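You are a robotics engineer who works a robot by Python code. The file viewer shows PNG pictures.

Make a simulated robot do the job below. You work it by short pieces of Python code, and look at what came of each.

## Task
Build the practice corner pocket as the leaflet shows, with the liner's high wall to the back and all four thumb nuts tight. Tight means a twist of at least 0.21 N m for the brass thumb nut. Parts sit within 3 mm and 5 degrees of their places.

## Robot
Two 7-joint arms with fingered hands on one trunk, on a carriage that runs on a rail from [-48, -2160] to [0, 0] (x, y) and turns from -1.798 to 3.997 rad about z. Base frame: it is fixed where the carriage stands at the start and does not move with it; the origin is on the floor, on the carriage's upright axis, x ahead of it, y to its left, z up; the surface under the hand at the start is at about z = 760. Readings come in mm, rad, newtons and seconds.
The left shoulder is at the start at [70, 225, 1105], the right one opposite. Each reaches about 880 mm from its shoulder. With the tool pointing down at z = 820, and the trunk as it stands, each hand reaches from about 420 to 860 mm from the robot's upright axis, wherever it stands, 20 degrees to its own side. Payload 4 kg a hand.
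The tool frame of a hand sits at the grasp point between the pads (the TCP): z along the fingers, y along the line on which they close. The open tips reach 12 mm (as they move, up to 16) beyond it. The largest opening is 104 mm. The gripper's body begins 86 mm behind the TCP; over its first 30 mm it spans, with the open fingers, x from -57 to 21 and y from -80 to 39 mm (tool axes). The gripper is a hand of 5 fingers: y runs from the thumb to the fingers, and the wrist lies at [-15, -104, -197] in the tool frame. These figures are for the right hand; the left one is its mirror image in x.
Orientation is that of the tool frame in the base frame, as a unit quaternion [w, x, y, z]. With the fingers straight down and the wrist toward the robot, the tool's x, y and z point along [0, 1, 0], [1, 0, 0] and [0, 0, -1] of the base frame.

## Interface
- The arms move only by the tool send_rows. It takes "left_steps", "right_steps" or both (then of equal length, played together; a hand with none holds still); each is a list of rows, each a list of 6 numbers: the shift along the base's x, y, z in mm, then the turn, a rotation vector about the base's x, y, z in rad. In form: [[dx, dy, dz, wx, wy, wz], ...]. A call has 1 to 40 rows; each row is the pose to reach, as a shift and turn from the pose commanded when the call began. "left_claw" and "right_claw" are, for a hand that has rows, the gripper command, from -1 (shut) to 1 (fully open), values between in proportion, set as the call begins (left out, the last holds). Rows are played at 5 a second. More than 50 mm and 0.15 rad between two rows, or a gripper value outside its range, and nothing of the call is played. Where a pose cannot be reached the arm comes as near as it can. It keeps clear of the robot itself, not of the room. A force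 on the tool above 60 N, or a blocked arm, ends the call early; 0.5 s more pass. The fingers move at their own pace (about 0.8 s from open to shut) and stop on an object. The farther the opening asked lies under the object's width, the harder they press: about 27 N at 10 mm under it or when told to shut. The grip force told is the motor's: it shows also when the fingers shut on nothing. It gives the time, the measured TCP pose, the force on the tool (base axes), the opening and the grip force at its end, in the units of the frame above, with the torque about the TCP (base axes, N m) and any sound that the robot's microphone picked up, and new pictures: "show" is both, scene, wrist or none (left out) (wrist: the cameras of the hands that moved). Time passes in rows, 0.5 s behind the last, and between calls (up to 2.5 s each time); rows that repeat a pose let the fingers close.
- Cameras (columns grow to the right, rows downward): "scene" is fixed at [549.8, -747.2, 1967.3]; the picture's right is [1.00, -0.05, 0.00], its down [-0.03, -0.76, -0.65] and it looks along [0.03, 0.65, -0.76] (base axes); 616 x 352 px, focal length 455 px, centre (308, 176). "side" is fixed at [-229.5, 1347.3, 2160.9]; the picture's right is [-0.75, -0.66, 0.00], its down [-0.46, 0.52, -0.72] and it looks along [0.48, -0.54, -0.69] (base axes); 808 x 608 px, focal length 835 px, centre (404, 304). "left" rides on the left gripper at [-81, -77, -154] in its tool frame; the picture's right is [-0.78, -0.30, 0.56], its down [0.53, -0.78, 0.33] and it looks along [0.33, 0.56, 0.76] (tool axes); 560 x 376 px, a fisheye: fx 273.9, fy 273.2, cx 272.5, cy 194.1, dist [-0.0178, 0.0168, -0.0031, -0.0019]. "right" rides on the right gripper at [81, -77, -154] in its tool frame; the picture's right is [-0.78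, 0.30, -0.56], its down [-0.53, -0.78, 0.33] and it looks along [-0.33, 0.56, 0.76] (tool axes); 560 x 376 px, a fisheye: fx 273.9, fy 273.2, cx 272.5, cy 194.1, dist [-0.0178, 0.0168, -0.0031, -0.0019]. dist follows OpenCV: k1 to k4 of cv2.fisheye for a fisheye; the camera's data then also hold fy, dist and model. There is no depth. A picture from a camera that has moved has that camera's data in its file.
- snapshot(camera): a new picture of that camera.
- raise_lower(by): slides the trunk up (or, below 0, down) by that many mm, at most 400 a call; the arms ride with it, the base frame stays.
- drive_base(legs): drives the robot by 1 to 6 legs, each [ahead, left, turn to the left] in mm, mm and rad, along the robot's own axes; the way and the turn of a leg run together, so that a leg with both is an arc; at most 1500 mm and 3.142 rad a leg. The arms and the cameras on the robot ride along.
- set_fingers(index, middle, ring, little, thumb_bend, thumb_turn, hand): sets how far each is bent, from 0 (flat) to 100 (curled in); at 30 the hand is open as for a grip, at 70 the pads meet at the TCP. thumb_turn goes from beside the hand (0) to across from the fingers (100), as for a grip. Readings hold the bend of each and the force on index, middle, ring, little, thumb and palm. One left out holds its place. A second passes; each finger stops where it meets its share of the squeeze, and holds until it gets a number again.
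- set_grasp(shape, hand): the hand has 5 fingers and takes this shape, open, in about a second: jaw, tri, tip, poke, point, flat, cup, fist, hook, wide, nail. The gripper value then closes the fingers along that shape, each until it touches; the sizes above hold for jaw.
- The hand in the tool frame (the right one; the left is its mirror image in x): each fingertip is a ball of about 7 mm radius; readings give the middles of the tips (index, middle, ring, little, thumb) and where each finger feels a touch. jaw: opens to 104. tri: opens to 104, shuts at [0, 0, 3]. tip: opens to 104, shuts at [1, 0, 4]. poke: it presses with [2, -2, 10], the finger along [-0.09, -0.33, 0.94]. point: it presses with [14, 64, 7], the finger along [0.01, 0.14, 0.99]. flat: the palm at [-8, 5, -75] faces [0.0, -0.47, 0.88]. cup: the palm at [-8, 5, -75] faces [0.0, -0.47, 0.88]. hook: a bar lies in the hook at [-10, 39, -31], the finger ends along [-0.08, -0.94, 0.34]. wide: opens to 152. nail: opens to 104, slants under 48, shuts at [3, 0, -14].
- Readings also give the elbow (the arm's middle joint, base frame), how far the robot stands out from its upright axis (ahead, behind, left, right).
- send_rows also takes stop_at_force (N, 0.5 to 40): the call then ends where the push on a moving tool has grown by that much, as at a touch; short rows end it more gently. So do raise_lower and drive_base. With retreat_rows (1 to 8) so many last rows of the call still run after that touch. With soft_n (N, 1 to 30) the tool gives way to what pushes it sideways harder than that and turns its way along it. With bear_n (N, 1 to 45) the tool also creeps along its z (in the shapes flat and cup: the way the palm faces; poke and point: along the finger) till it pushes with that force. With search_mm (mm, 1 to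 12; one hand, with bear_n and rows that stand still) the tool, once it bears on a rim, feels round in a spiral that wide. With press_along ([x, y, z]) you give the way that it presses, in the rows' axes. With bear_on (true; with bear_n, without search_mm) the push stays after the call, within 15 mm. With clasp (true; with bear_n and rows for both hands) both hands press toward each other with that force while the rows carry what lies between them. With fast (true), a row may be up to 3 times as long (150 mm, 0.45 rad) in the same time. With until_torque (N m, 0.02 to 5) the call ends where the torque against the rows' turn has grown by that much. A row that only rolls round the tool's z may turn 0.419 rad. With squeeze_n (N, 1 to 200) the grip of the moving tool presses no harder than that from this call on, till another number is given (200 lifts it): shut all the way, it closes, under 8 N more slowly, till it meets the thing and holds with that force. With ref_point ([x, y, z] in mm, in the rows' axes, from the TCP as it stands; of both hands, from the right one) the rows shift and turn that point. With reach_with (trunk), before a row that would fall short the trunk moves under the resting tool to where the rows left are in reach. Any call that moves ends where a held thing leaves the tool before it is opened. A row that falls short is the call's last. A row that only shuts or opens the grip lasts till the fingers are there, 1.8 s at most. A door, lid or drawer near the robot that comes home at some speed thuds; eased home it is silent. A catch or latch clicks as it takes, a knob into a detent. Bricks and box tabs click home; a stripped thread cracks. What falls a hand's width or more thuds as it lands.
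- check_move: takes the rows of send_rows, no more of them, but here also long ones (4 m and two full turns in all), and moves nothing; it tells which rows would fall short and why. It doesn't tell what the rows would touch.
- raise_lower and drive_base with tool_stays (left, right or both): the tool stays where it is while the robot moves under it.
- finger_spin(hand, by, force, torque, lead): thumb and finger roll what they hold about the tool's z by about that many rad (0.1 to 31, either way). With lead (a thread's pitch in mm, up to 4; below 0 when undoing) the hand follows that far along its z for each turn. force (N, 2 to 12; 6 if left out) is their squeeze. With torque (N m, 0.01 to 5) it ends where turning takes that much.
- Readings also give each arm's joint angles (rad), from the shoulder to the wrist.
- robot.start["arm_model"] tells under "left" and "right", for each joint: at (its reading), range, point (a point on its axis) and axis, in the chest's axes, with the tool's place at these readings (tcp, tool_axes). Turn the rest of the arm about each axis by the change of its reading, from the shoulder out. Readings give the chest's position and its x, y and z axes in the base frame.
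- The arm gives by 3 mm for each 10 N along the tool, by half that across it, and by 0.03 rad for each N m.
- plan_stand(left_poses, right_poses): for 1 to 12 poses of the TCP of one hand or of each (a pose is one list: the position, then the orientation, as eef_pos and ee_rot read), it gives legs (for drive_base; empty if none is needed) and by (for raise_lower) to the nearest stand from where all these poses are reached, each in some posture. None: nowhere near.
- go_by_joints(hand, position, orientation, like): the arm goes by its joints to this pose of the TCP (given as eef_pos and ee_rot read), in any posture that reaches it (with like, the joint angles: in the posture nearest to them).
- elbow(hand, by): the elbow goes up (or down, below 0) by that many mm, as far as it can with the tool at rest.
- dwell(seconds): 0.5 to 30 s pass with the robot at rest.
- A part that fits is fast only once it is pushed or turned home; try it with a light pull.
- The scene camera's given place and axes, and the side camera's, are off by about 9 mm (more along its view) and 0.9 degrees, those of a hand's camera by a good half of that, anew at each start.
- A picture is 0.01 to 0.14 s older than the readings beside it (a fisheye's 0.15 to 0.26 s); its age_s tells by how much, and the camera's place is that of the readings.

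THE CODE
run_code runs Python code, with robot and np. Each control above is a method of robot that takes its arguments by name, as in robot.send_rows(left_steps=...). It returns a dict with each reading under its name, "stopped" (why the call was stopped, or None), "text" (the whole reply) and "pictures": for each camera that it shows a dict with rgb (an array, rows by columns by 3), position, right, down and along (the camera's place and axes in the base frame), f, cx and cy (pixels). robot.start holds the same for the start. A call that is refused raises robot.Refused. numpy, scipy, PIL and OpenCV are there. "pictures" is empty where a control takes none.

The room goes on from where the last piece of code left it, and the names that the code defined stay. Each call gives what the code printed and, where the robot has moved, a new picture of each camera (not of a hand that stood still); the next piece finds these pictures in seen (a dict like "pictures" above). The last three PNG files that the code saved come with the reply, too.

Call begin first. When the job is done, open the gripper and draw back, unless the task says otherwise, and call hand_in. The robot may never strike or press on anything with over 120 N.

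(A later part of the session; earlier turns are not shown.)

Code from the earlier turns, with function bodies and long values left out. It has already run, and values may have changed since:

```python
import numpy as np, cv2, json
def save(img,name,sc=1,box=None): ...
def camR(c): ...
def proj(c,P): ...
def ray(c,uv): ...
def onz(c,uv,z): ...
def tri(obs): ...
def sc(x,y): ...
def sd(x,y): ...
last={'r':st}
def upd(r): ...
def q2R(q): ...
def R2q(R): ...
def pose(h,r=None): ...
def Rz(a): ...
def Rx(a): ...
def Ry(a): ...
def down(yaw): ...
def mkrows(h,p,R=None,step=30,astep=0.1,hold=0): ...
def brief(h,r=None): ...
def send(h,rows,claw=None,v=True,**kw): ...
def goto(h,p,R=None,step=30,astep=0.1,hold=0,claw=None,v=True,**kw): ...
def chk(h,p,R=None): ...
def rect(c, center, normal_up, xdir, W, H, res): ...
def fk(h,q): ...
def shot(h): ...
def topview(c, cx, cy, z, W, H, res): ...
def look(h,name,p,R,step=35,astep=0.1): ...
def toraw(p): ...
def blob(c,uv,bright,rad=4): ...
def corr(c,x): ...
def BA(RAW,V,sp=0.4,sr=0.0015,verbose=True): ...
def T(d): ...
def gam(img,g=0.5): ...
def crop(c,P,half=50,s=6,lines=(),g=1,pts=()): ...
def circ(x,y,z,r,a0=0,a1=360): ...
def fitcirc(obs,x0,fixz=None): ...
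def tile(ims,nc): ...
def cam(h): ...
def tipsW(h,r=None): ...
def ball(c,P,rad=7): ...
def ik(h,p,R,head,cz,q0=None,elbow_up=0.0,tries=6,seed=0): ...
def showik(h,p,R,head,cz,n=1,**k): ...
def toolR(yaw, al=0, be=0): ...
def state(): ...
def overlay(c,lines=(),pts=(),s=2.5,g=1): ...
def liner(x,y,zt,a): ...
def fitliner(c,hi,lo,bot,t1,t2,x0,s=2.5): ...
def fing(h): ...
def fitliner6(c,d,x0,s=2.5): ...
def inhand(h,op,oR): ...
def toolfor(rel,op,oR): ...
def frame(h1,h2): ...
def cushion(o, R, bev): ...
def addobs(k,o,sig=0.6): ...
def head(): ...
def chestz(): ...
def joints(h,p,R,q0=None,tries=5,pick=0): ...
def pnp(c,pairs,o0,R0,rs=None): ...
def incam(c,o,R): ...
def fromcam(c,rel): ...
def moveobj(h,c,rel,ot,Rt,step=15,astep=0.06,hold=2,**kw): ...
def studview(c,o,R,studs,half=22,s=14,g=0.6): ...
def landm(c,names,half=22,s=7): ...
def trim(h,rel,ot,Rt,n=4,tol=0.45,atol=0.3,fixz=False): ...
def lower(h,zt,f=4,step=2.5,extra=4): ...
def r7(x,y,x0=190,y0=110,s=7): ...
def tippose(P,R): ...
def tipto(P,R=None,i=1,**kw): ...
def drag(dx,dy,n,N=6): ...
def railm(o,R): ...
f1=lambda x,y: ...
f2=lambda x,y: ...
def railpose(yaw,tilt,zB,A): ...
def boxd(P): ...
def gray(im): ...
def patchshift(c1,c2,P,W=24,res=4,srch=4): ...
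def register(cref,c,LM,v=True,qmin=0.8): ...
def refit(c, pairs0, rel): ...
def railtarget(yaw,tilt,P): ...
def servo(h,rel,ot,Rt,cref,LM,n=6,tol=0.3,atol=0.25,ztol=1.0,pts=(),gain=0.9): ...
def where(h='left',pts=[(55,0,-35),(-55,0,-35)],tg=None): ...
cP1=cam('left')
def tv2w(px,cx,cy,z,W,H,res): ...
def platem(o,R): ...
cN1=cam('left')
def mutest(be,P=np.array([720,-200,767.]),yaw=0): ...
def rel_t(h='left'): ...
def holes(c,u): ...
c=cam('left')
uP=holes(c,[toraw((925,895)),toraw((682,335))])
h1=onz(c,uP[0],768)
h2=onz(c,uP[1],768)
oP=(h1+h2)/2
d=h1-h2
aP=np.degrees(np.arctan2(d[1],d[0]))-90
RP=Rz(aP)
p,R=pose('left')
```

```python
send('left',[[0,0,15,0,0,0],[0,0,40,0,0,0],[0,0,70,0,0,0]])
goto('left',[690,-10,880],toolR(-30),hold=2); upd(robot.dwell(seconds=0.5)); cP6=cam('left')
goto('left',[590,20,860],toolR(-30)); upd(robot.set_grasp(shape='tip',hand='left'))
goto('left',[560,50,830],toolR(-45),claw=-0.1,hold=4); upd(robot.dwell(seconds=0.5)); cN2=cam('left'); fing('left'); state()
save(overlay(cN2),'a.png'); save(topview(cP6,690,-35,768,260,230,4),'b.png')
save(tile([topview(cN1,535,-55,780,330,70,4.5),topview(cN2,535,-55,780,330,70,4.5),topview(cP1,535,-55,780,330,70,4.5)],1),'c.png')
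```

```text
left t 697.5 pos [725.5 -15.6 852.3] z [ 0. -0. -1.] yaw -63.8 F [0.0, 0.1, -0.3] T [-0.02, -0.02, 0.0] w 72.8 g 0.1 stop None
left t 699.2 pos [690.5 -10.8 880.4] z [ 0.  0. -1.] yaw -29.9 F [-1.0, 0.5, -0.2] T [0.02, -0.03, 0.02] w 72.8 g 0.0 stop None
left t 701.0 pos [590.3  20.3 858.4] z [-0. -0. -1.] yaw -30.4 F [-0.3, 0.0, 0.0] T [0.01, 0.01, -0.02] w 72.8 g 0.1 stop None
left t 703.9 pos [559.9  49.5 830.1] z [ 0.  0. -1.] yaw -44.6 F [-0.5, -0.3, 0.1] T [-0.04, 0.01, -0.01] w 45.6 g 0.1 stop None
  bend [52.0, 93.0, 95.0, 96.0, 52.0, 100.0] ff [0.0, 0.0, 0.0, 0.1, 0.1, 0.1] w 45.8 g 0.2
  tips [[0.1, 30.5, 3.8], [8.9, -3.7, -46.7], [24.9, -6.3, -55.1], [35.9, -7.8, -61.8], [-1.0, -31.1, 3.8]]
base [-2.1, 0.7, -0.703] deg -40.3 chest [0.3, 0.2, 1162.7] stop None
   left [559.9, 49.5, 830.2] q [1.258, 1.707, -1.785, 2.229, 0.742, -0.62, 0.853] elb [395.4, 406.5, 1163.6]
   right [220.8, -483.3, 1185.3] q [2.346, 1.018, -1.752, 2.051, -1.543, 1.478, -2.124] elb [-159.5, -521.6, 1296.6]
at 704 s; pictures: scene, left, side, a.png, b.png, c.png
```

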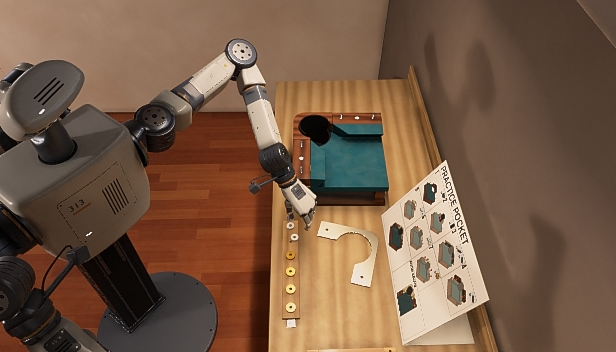

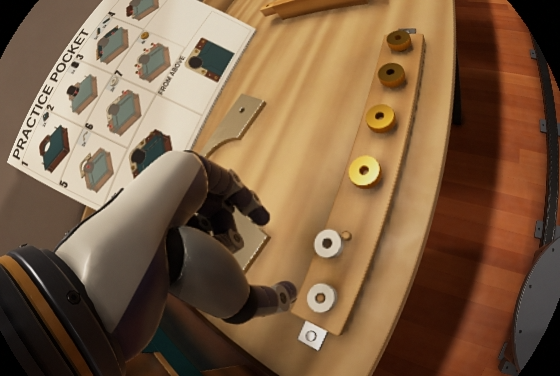

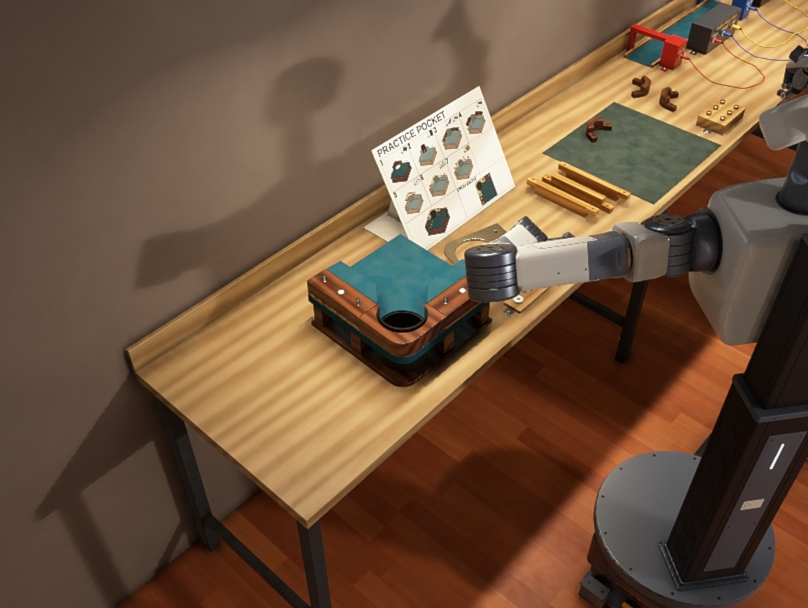

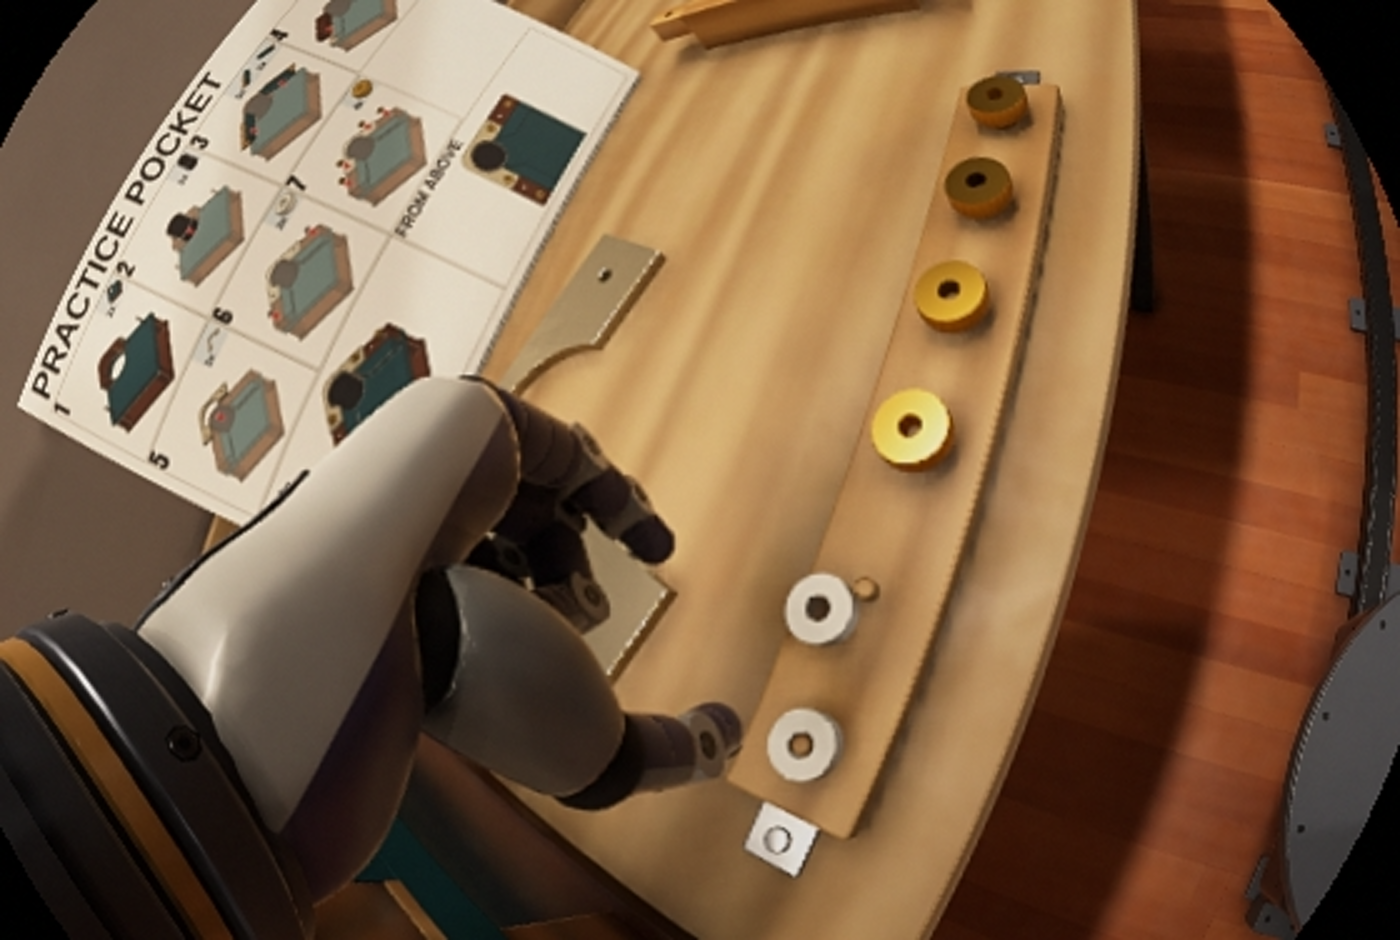

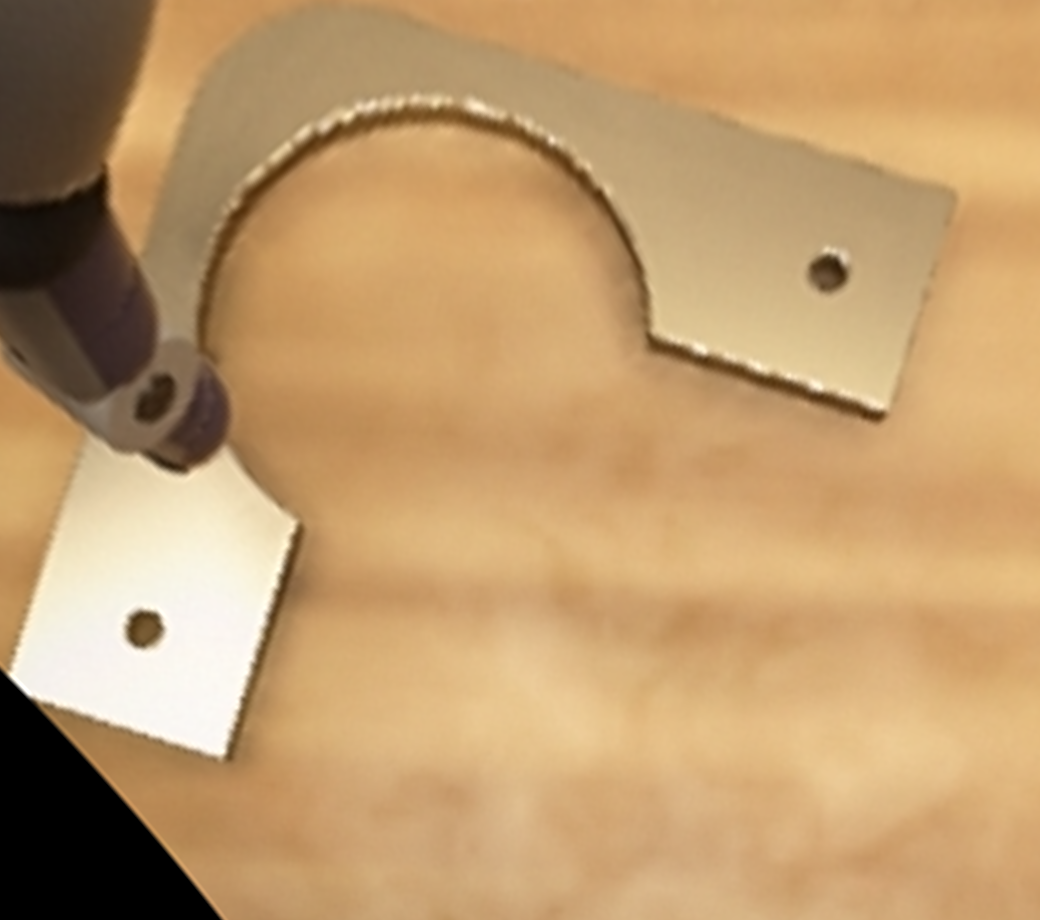

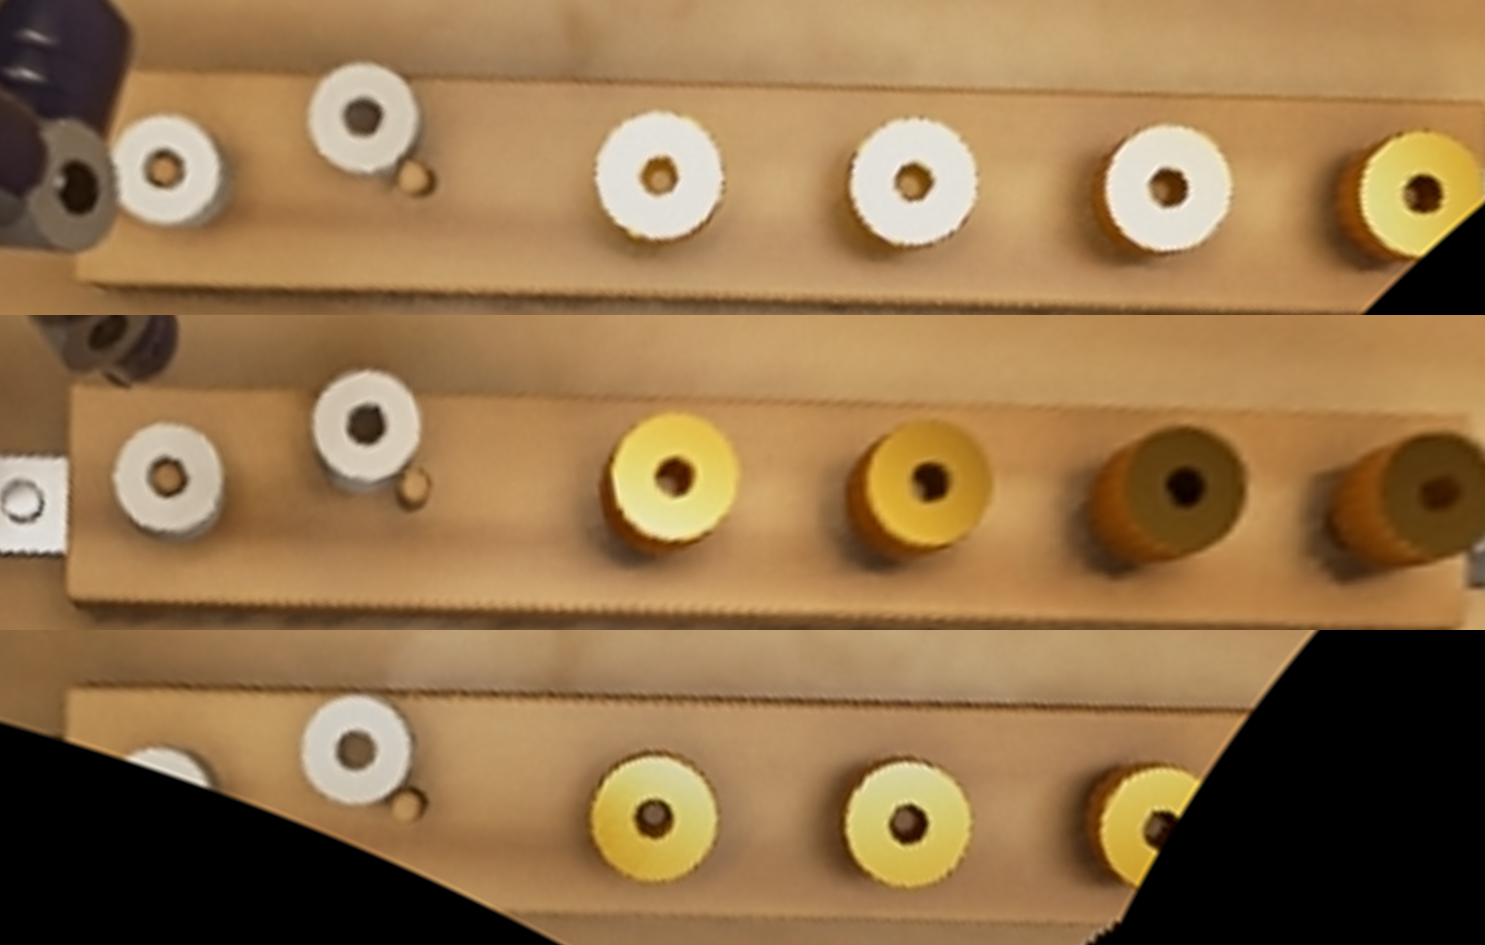

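```python
ob={'w1':[(165,170),(168,478-315),None],'w2':[(363,117),(366,425-315),(356,750-630)],'n1':[(659,176),(674,477-315),(654,818-630)],'n2':[(913,182),(929,482-315),(908,824-630)],'n3':[(1168,188),(1185,488-315),(1162,829-630)],'n4':[(1423,194),(1441,492-315),None],'peg':[(414,177),(412,487-315),(407,803-630)],'bc':[(76,282),(68,602-315),None]}
SM={}
for k,v in ob.items():
    o_=[(c,proj(c,tv2w(px,535,-55,780,330,70,4.5))[0]) for c,px in zip([cN1,cN2,cP1],v) if px is not None]
    SM[k],e=tri(o_); print(k,SM[k],e)
h1=tv2w((144,629),690,-35,768,260,230,4); h2=tv2w((828,271),690,-35,768,260,230,4); print(h1,h2,np.linalg.norm(h1-h2))
oP=(h1+h2)/2; d=h1-h2; aP=np.degrees(np.arctan2(d[1],d[0]))-90; RP=Rz(aP); print(oP,aP,'centre',oP+RP@[32.5,0,0],'pinch',oP+RP@[105,0,0])
```

```text
w1 [531.93  71.93 783.32] [array([-0.4, -0.3]), array([ 0.6, -0.1])]
w2 [543.6   29.07 783.42] [array([-1. , -0.1]), array([0.3, 0.3]), array([ 1. , -0.3])]
n1 [529.63 -36.07 789.16] [array([-1.1, -0.1]), array([0.5, 0.1]), array([ 0.8, -0.3])]
n2 [528.4  -90.35 789.23] [array([-1.1, -0.2]), array([ 0.7, -0.1]), array([ 0.5, -0.2])]
n3 [ 527.22 -144.92  788.98] [array([-1. , -0.2]), array([ 0.6, -0.1]), array([ 0.4, -0.2])]
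n4 [ 526.1  -199.56  789.08] [array([-0.9, -0.5]), array([ 0.8, -0.3])]
peg [531.32  18.68 780.1 ] [array([-1. , -0.3]), array([0.4, 0.4]), array([ 0.9, -0.1])]
bc [507.82  96.3  774.63] [array([0., 0.]), array([-0.1,  0. ])]
[647.75  59.   768.  ] [ 737.25 -112.    768.  ] 193.0058289275223
[692.5 -26.5 768. ] 27.627191915767824 centre [721.29 -11.43 768.  ] pinch [785.53  22.19 768.  ]
at 704 s; pictures: none, as the robot has not moved
```

```python
upd(robot.set_grasp(shape='nail',hand='left'))
Rw=toolR(-50); W=SM['w2']; TM=np.array([-1.3,-0.5,0])
p=W-Rw@TM
goto('left',[p[0],p[1],792],Rw,claw=-0.3,step=12,hold=4); fing('left')
c=cam('left'); w=onz(c,blob(c,proj(c,W)[0],False,rad=8),783); print(w, tipsW('left')[[0,4]].mean(0))
save(overlay(c,[circ(*w,12)],[q-[0,0,q[2]-783] for q in tipsW('left')[[0,4]]]),'a.png')
```

```text
left t 707.4 pos [544.1  30.5 791.8] z [ 0.  0. -1.] yaw -49.9 F [-0.8, 0.0, 0.2] T [0.01, 0.0, 0.01] w 35.9 g 0.0 stop None
  bend [68.0, 93.0, 95.0, 96.0, 47.0, 100.0] ff [0.1, 0.0, 0.0, 0.1, 0.1, 0.1] w 35.9 g 0.0
  tips [[-1.6, 24.8, -14.5], [8.9, -3.7, -46.7], [24.9, -6.3, -55.1], [35.9, -7.8, -61.8], [-0.9, -26.9, -14.7]]
[543.92  27.46 783.  ] [542.47  30.5  806.4 ]
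at 707 s; pictures: scene, left, side, a.png
```

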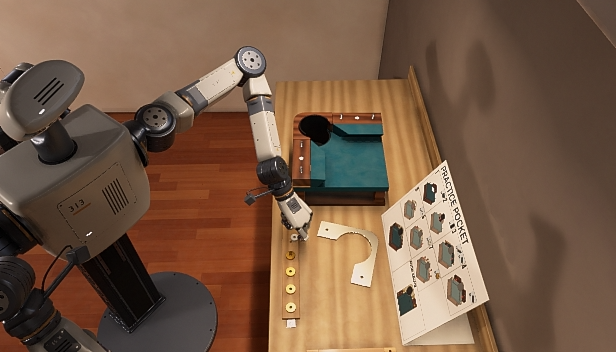

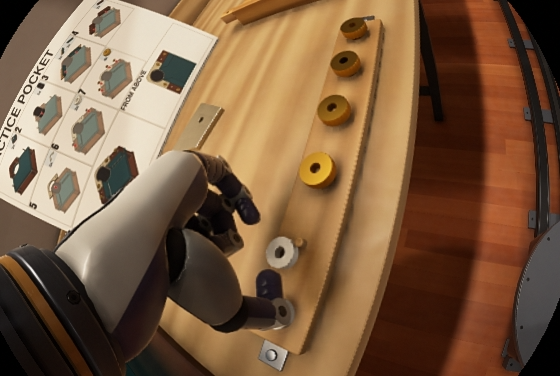

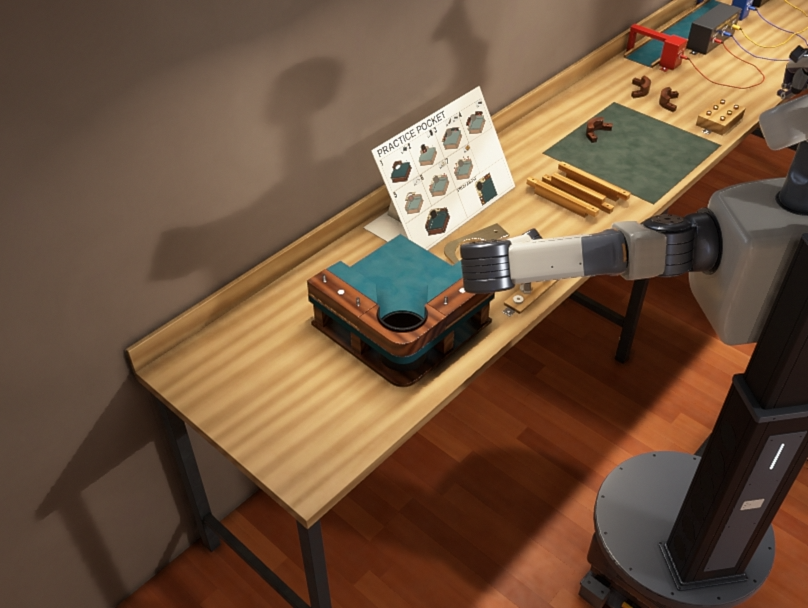

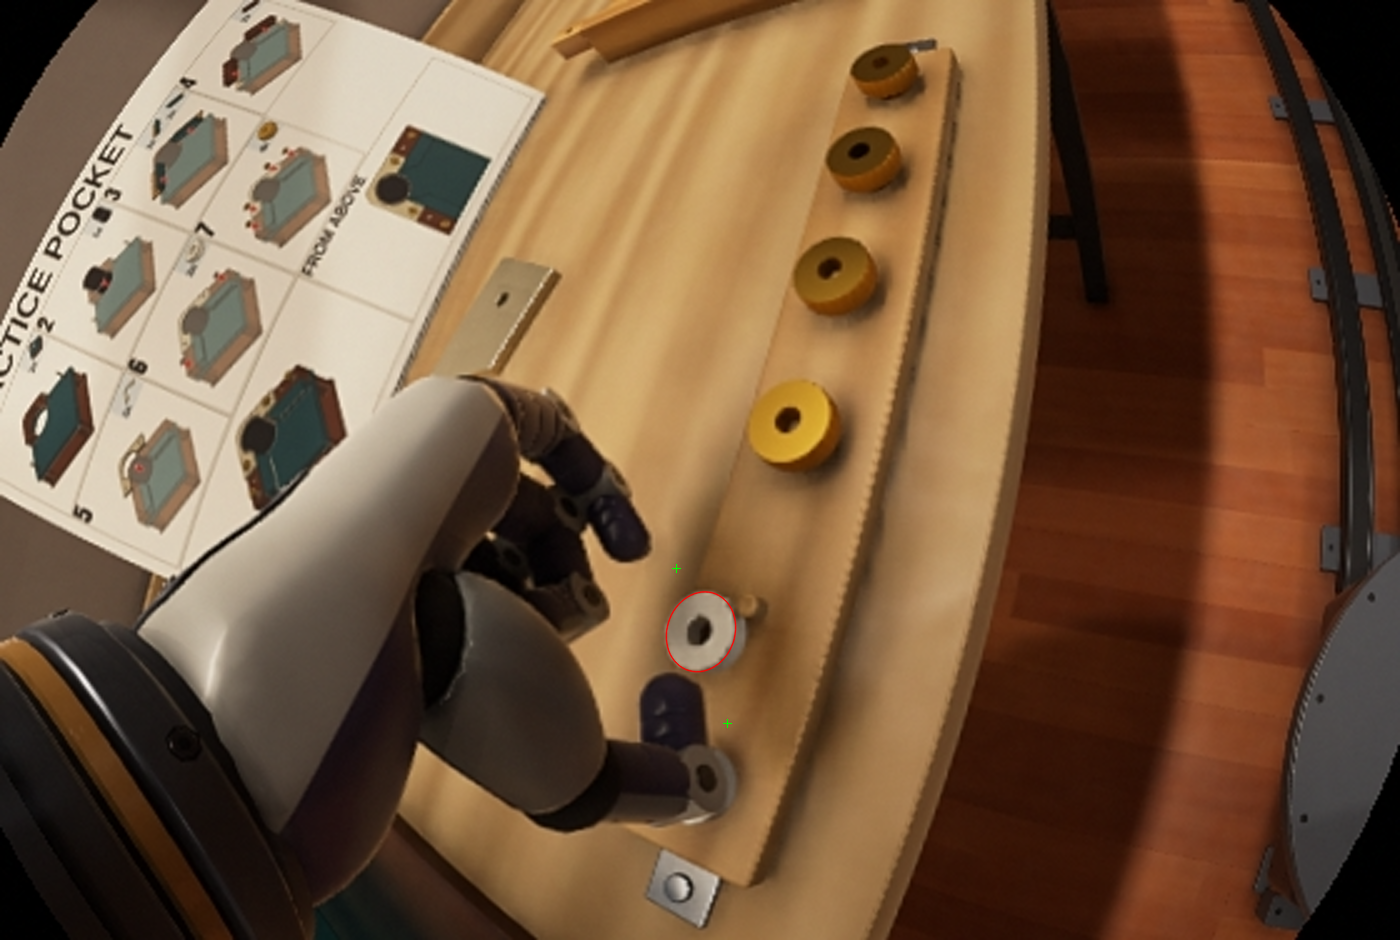

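```python
send('left',[[1.2,-2.4,-3*(i+1),0,0,0] for i in range(4)]+[[1.2,-2.4,-12-1.5*(i+1),0,0,0] for i in range(11)],stop_at_force=2); rel_t()
send('left',[[0,0,0,0,0,0]]*7,claw=-1,squeeze_n=5); rel_t()
send('left',[[0,0,4*(i+1),0,0,0] for i in range(5)]+[[0,0,20+8*(i+1),0,0,0] for i in range(3)]+[[0,0,44,0,0,0]]*2); rel_t()
c=cam('left'); save(tile([overlay(c,g=0.8,s=1.5),crop(c,tipsW('left')[[0,4]].mean(0),47,6,g=0.7)],2),'a.png')
```

```text
left t 711.2 pos [545.1  27.  765.2] z [ 0.  0. -1.] yaw -49.8 F [-0.6, 0.0, 1.1] T [-0.01, -0.02, 0.0] w 36.6 g 0.0 stop stopped in row 15 (left hand): the force on the tool changed by as much as was asked; the commanded pose now lies on the row's line, as far along as the tool got
   touch-tip [[-3.9, -2.7, 8.0], None, None, None, None] ff [0.6, 0.0, 0.1, 0.0, 0.1, 0.0] tips [[-1.6, 24.8, -14.5], [8.9, -3.7, -46.7], [-0.9, -26.9, -14.7]]
left t 713.5 pos [545.1  27.  765.5] z [ 0.  0. -1.] yaw -49.8 F [0.7, 0.0, 2.2] T [-0.01, 0.01, 0.0] w 18.2 g 5.1 stop None
   touch-tip [[1.4, -4.9, 1.8], None, None, None, [1.8, 7.0, 2.7]] ff [6.8, 0.1, 0.0, 0.0, 6.1, 0.0] tips [[-3.1, 16.1, -13.4], [9.1, -3.2, -57.2], [-3.2, -18.5, -15.0]]
left t 715.6 pos [544.7  26.7 808.8] z [ 0.  0. -1.] yaw -50.4 F [0.2, 0.0, 0.7] T [0.01, -0.01, 0.0] w 18.0 g 4.4 stop None
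   touch-tip [[0.4, -5.6, 1.5], None, None, None, [1.4, 6.6, 2.3]] ff [5.4, 0.0, 0.0, 0.1, 5.5, 0.0] tips [[-3.1, 16.1, -13.4], [9.1, -3.2, -57.2], [-2.0, -18.1, -14.3]]
at 716 s; pictures: scene, left, side, a.png
```

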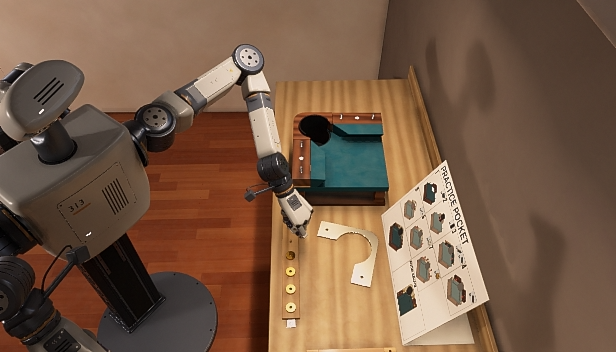

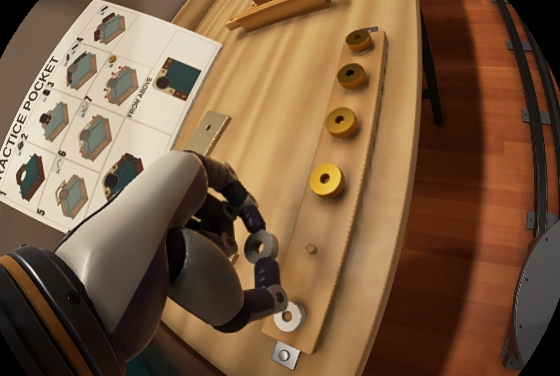

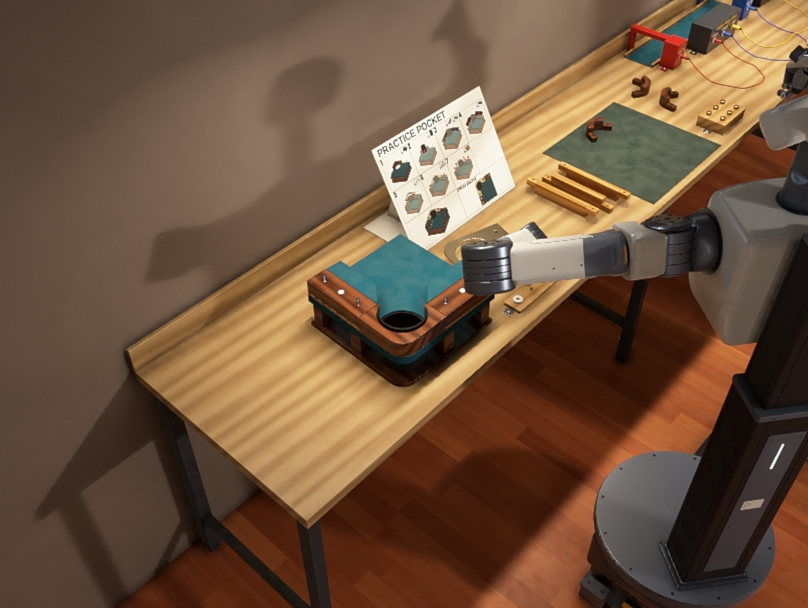

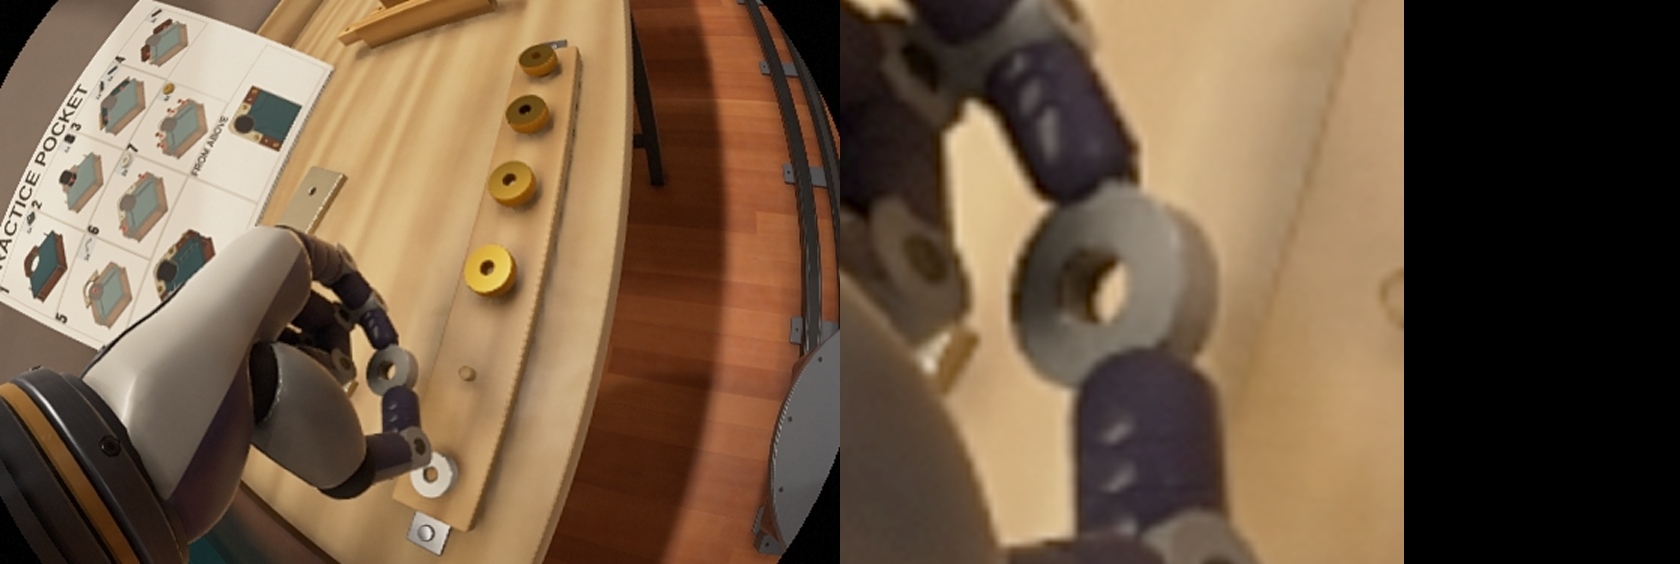

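```python
Rg=toolR(aP); PS=np.array([738,-32,768.]); p=PS-Rg@np.array([-2,-1,0])
goto('left',[650,0,830],toolR(-10)); goto('left',[p[0],p[1],800],Rg); goto('left',[p[0],p[1],768],Rg,step=10,hold=1)
send('left',[[0,0,-1.5*(i+1),0,0,0] for i in range(13)],stop_at_force=2); rel_t()
send('left',[[0,0,0.7,0,0,0]]*5,claw=-0.3); rel_t()
send('left',[[0,0,5,0,0,0],[0,0,12,0,0,0],[0,0,22,0,0,0],[0,0,30,0,0,0],[0,0,30,0,0,0]])
c=cam('left'); save(overlay(c,platem(oP,RP)+[circ(*PS,12)]),'a.png')
w=onz(c,blob(c,proj(c,PS)[0],False,rad=8),769); print(w)
```

```text
left t 717.7 pos [650.9   0.1 832.1] z [-0. -0. -1.] yaw -10.0 F [-0.1, -0.4, 0.2] T [0.03, 0.04, 0.03] w 18.4 g 5.4 stop None
left t 719.5 pos [736.2 -31.2 796.3] z [ 0. -0. -1.] yaw 27.7 F [-0.3, 0.7, -0.3] T [-0.01, 0.04, 0.02] w 18.5 g 4.9 stop None
left t 720.5 pos [740.  -26.7 769.6] z [-0.    0.01 -1.  ] yaw 27.7 F [0.2, 0.3, 0.0] T [-0.03, 0.01, -0.01] w 18.5 g 4.9 stop None
left t 723.6 pos [738.6 -27.7 754.4] z [-0.    0.01 -1.  ] yaw 27.7 F [0.8, -0.2, 1.6] T [-0.04, 0.02, -0.02] w 18.1 g 5.3 stop stopped in row 13 (left hand): the force on the tool changed by as much as was asked; the commanded pose now lies on the row's line, as far along as the tool got
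   touch-tip [[2.4, -5.6, 2.9], None, None, None, [0.6, 5.8, -0.1]] ff [5.1, 0.0, 0.0, 0.0, 5.0, 0.1] tips [[-2.8, 16.7, -14.6], [9.1, -3.2, -57.2], [-2.3, -17.8, -14.1]]
left t 725.8 pos [739.9 -27.5 755.8] z [ 0.01  0.01 -1.  ] yaw 27.6 F [-0.3, 0.1, 2.6] T [0.02, -0.11, 0.02] w 36.0 g 0.0 stop None
   touch-tip [[2.0, 17.5, 0.7], None, None, None, None] ff [2.2, 0.0, 0.1, 0.1, 0.0, 0.0] tips [[-2.8, 25.1, -12.4], [9.5, -3.8, -47.3], [-1.9, -26.2, -14.7]]
left t 727.1 pos [740.  -28.3 786.2] z [ 0.  0. -1.] yaw 27.6 F [-0.2, -0.1, -0.4] T [-0.02, 0.01, -0.02] w 36.0 g 0.0 stop None
[739.04 -28.4  769.  ]
at 727 s; pictures: scene, left, side, a.png
```

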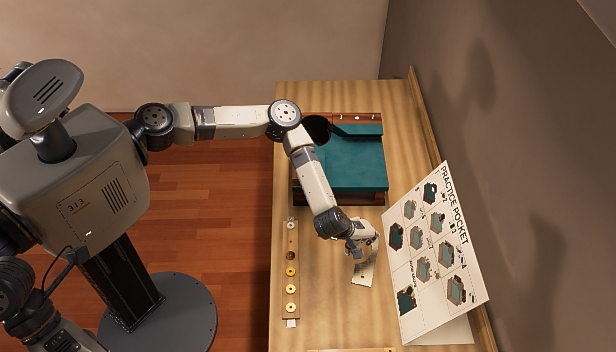

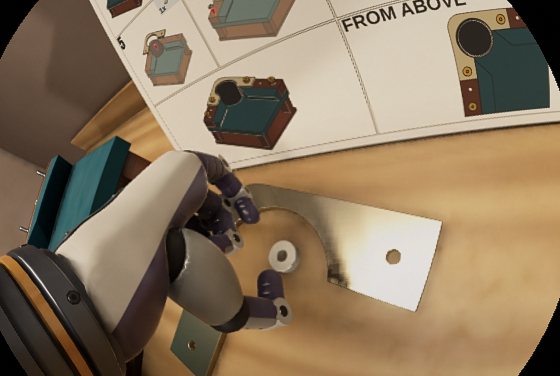

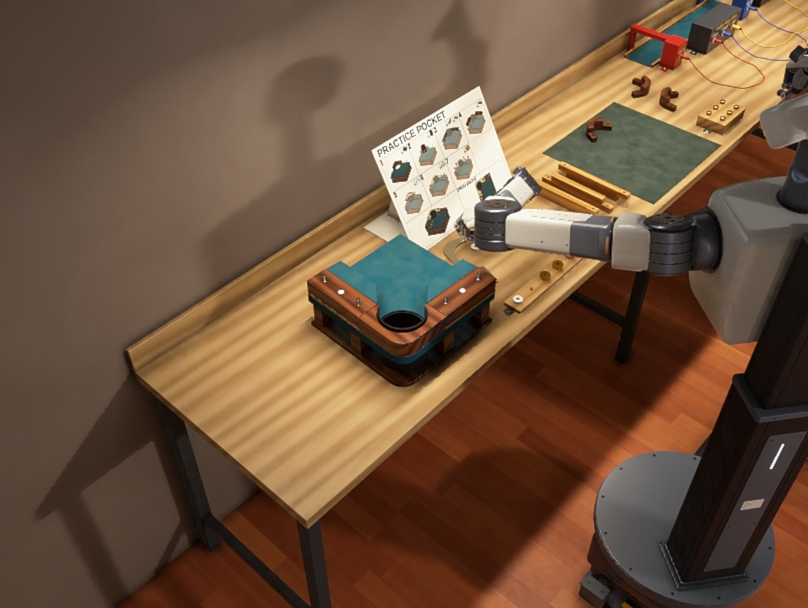

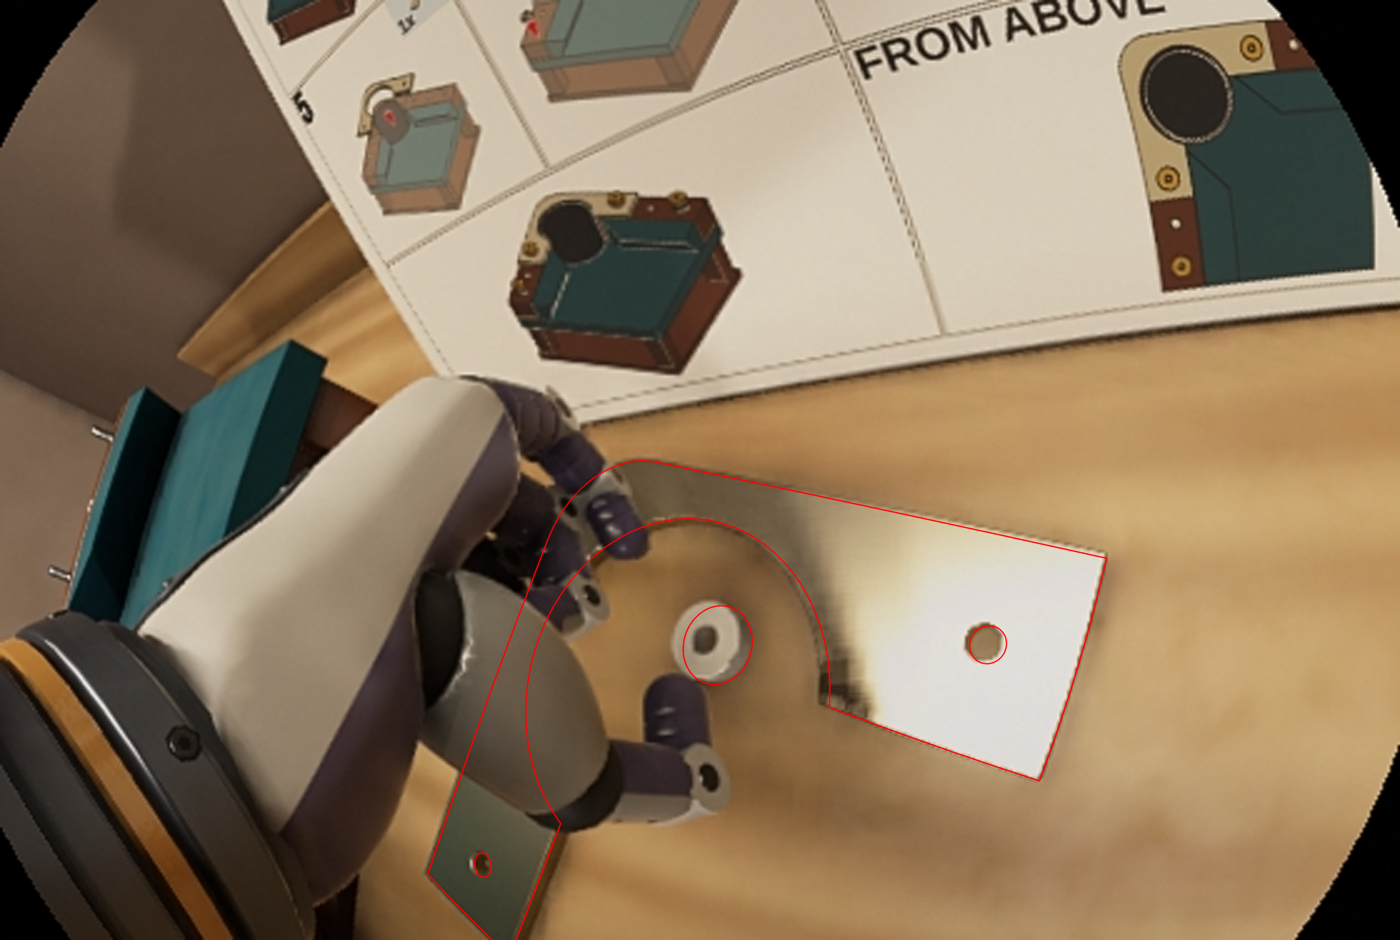

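```python
PS=onz(c,proj(c,w)[0],768); print(PS)
G=oP+RP@[104.5,0,0]; p=G-Rg@np.array([-1.3,-0.5,0])
goto('left',[p[0],p[1],775],Rg,claw=-0.2,step=12,hold=4)
e=G[:2]-tipsW('left')[[0,4]].mean(0)[:2]; print(e)
send('left',[[e[0],e[1],-1.5*(i+1),0,0,0] for i in range(17)],stop_at_force=2.5); rel_t()
send('left',[[0,0,0,0,0,0]]*4,bear_n=3)
send('left',[[0,0,0,0,0,0]]*7,claw=-1,bear_n=3,squeeze_n=5); rel_t()
send('left',[[0,0,0,0,0,0]]*4,squeeze_n=11); rel_t()
send('left',[[0,0,2*(i+1),0,0,0] for i in range(8)]+[[0,0,16,0,0,0]]*2); rel_t()
c=cam('left'); save(overlay(c,platem(oP,RP)+[circ(*PS,12)]),'a.png'); print(np.round(pose('left')[0]+np.array([t for t in last['r']['left_touch'] if t]).mean(0)@pose('left')[1].T,1))
```

```text
[739.2  -27.74 768.  ]
left t 729.2 pos [784.4  24.6 772.9] z [-0. -0. -1.] yaw 27.7 F [-0.3, 0.4, -0.5] T [0.0, 0.01, 0.03] w 41.5 g 0.0 stop None
[ 0.26 -1.24]
left t 732.6 pos [785.4  22.5 756.5] z [ 0. -0. -1.] yaw 27.7 F [-1.1, -0.1, 0.4] T [-0.03, -0.02, -0.02] w 41.5 g 0.0 stop stopped in row 14 (left hand): the force on the tool changed by as much as was asked; the commanded pose now lies on the row's line, as far along as the tool got
   touch-tip [[-3.0, 21.5, -2.3], None, None, None, None] ff [0.5, 0.1, 0.0, 0.1, 0.0, 0.1] tips [[-0.2, 28.5, -13.3], [9.5, -3.8, -47.3], [-1.4, -28.6, -14.8]]
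left t 733.5 pos [784.1  22.9 754.9] z [ 0. -0. -1.] yaw 27.7 F [-1.6, -0.3, 3.0] T [0.05, -0.13, 0.03] w 42.3 g 0.1 stop None
left t 736.5 pos [785.   22.4 753.6] z [ 0. -0. -1.] yaw 27.6 F [-0.7, 1.0, 4.5] T [-0.01, -0.02, -0.07] w 26.1 g 4.7 stop None
   touch-tip [[0.2, -4.4, 3.5], None, None, None, [-3.0, 5.1, 2.5]] ff [7.0, 0.0, 0.0, 0.0, 6.0, 0.1] tips [[-3.4, 19.4, -13.4], [8.3, -2.5, -57.1], [-2.6, -21.8, -13.7]]
left t 737.4 pos [785.1  22.1 753.4] z [ 0. -0. -1.] yaw 27.5 F [0.4, 1.2, 3.5] T [-0.02, -0.01, -0.14] w 26.5 g 11.3 stop None
   touch-tip [[0.7, -5.4, 4.2], None, None, None, [-3.2, 4.8, 3.7]] ff [13.2, 0.1, 0.0, 0.0, 10.9, 0.0] tips [[-2.1, 20.3, -13.6], [9.2, -2.8, -58.6], [-2.6, -21.8, -13.7]]
left t 739.5 pos [785.6  22.4 766.8] z [ 0. -0. -1.] yaw 27.7 F [-0.4, -0.5, -1.8] T [0.0, -0.06, 0.02] w 24.7 g 11.2 stop None
   touch-tip [[2.9, -3.3, 5.5], None, None, None, [-0.4, 6.9, 4.2]] ff [8.7, 0.1, 0.0, 0.0, 8.9, 0.0] tips [[-3.1, 18.2, -13.4], [9.2, -2.8, -58.6], [-2.3, -22.0, -13.9]]
[786.2  21.1 775.6]
at 740 s; pictures: scene, left, side, a.png
```

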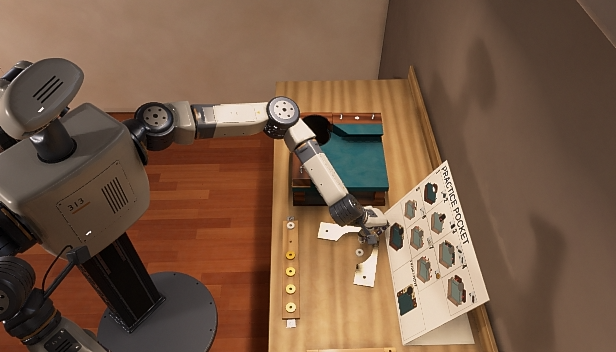

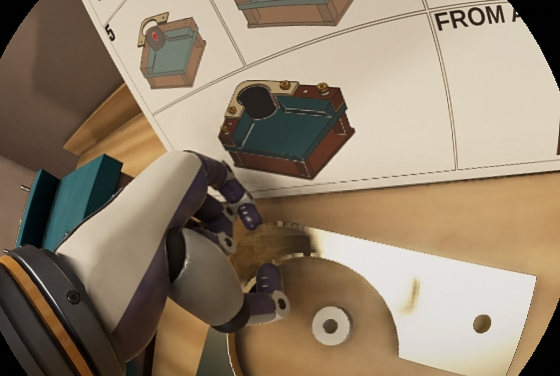

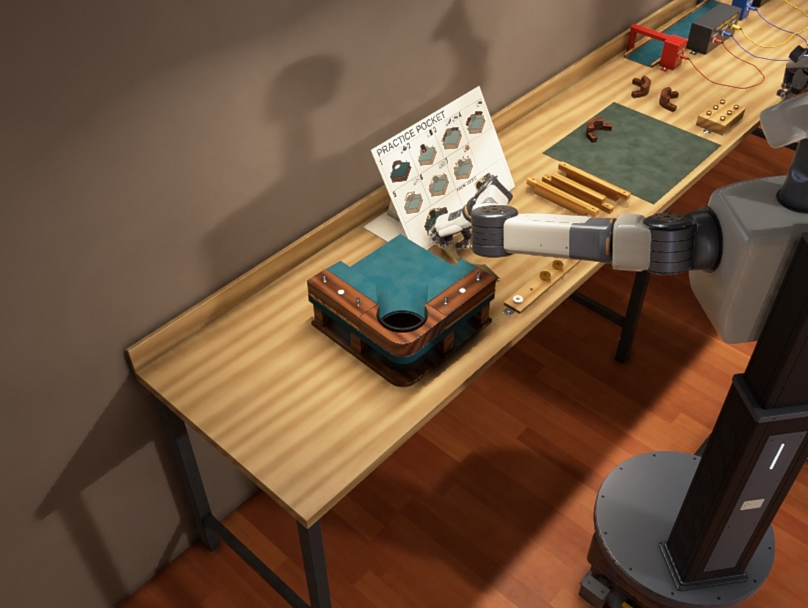

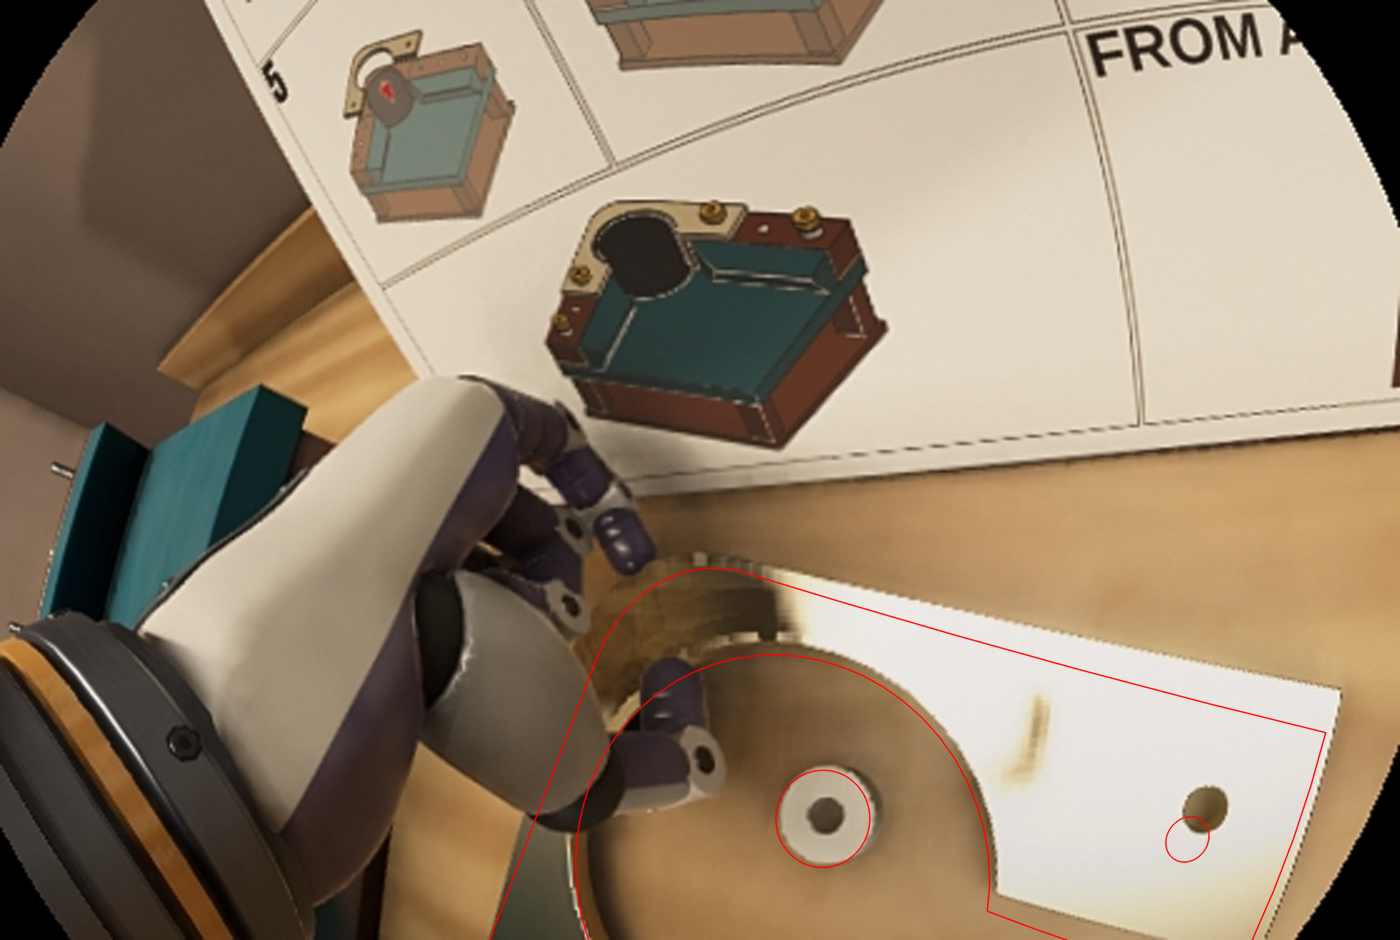

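```python
PS=onz(c,blob(c,toraw((825,816)),False,rad=10),768); print(PS)
p,R=pose('left'); pc=p+R@np.array([t for t in last['r']['left_touch'] if t]).mean(0)
Rn=Rz(10)@R; tgt=np.r_[PS[:2],0]+np.r_[(Rz(10)@(p-pc))[:2],p[2]+2.5]
send('left',[[0,0,2.5,0,0,0]]*2)
goto('left',tgt,Rn,step=3,astep=0.02,hold=3); rel_t()
p,R=pose('left'); pc=p+R@np.array([t for t in last['r']['left_touch'] if t]).mean(0); print(pc)
c=cam('left'); save(overlay(c,[circ(*PS,12)]),'a.png')
```

```text
[739.95 -28.9  768.  ]
left t 740.1 pos [785.3  22.1 770.1] z [ 0. -0. -1.] yaw 27.9 F [0.2, 0.0, -2.2] T [0.02, -0.07, 0.05] w 24.4 g 10.4 stop None
left t 745.3 pos [738.4 -27.8 768.7] z [ 0.  0. -1.] yaw 37.5 F [0.1, 1.1, -1.5] T [0.05, 0.01, -0.05] w 24.7 g 11.2 stop None
   touch-tip [[2.7, -3.0, 5.7], None, None, None, [0.3, 5.7, 6.3]] ff [9.7, 0.1, 0.0, 0.0, 9.5, 0.0] tips [[-3.1, 18.2, -13.4], [9.2, -2.8, -58.6], [-2.9, -21.9, -14.7]]
[738.89 -29.32 776.75]
at 745 s; pictures: scene, left, side, a.png
```

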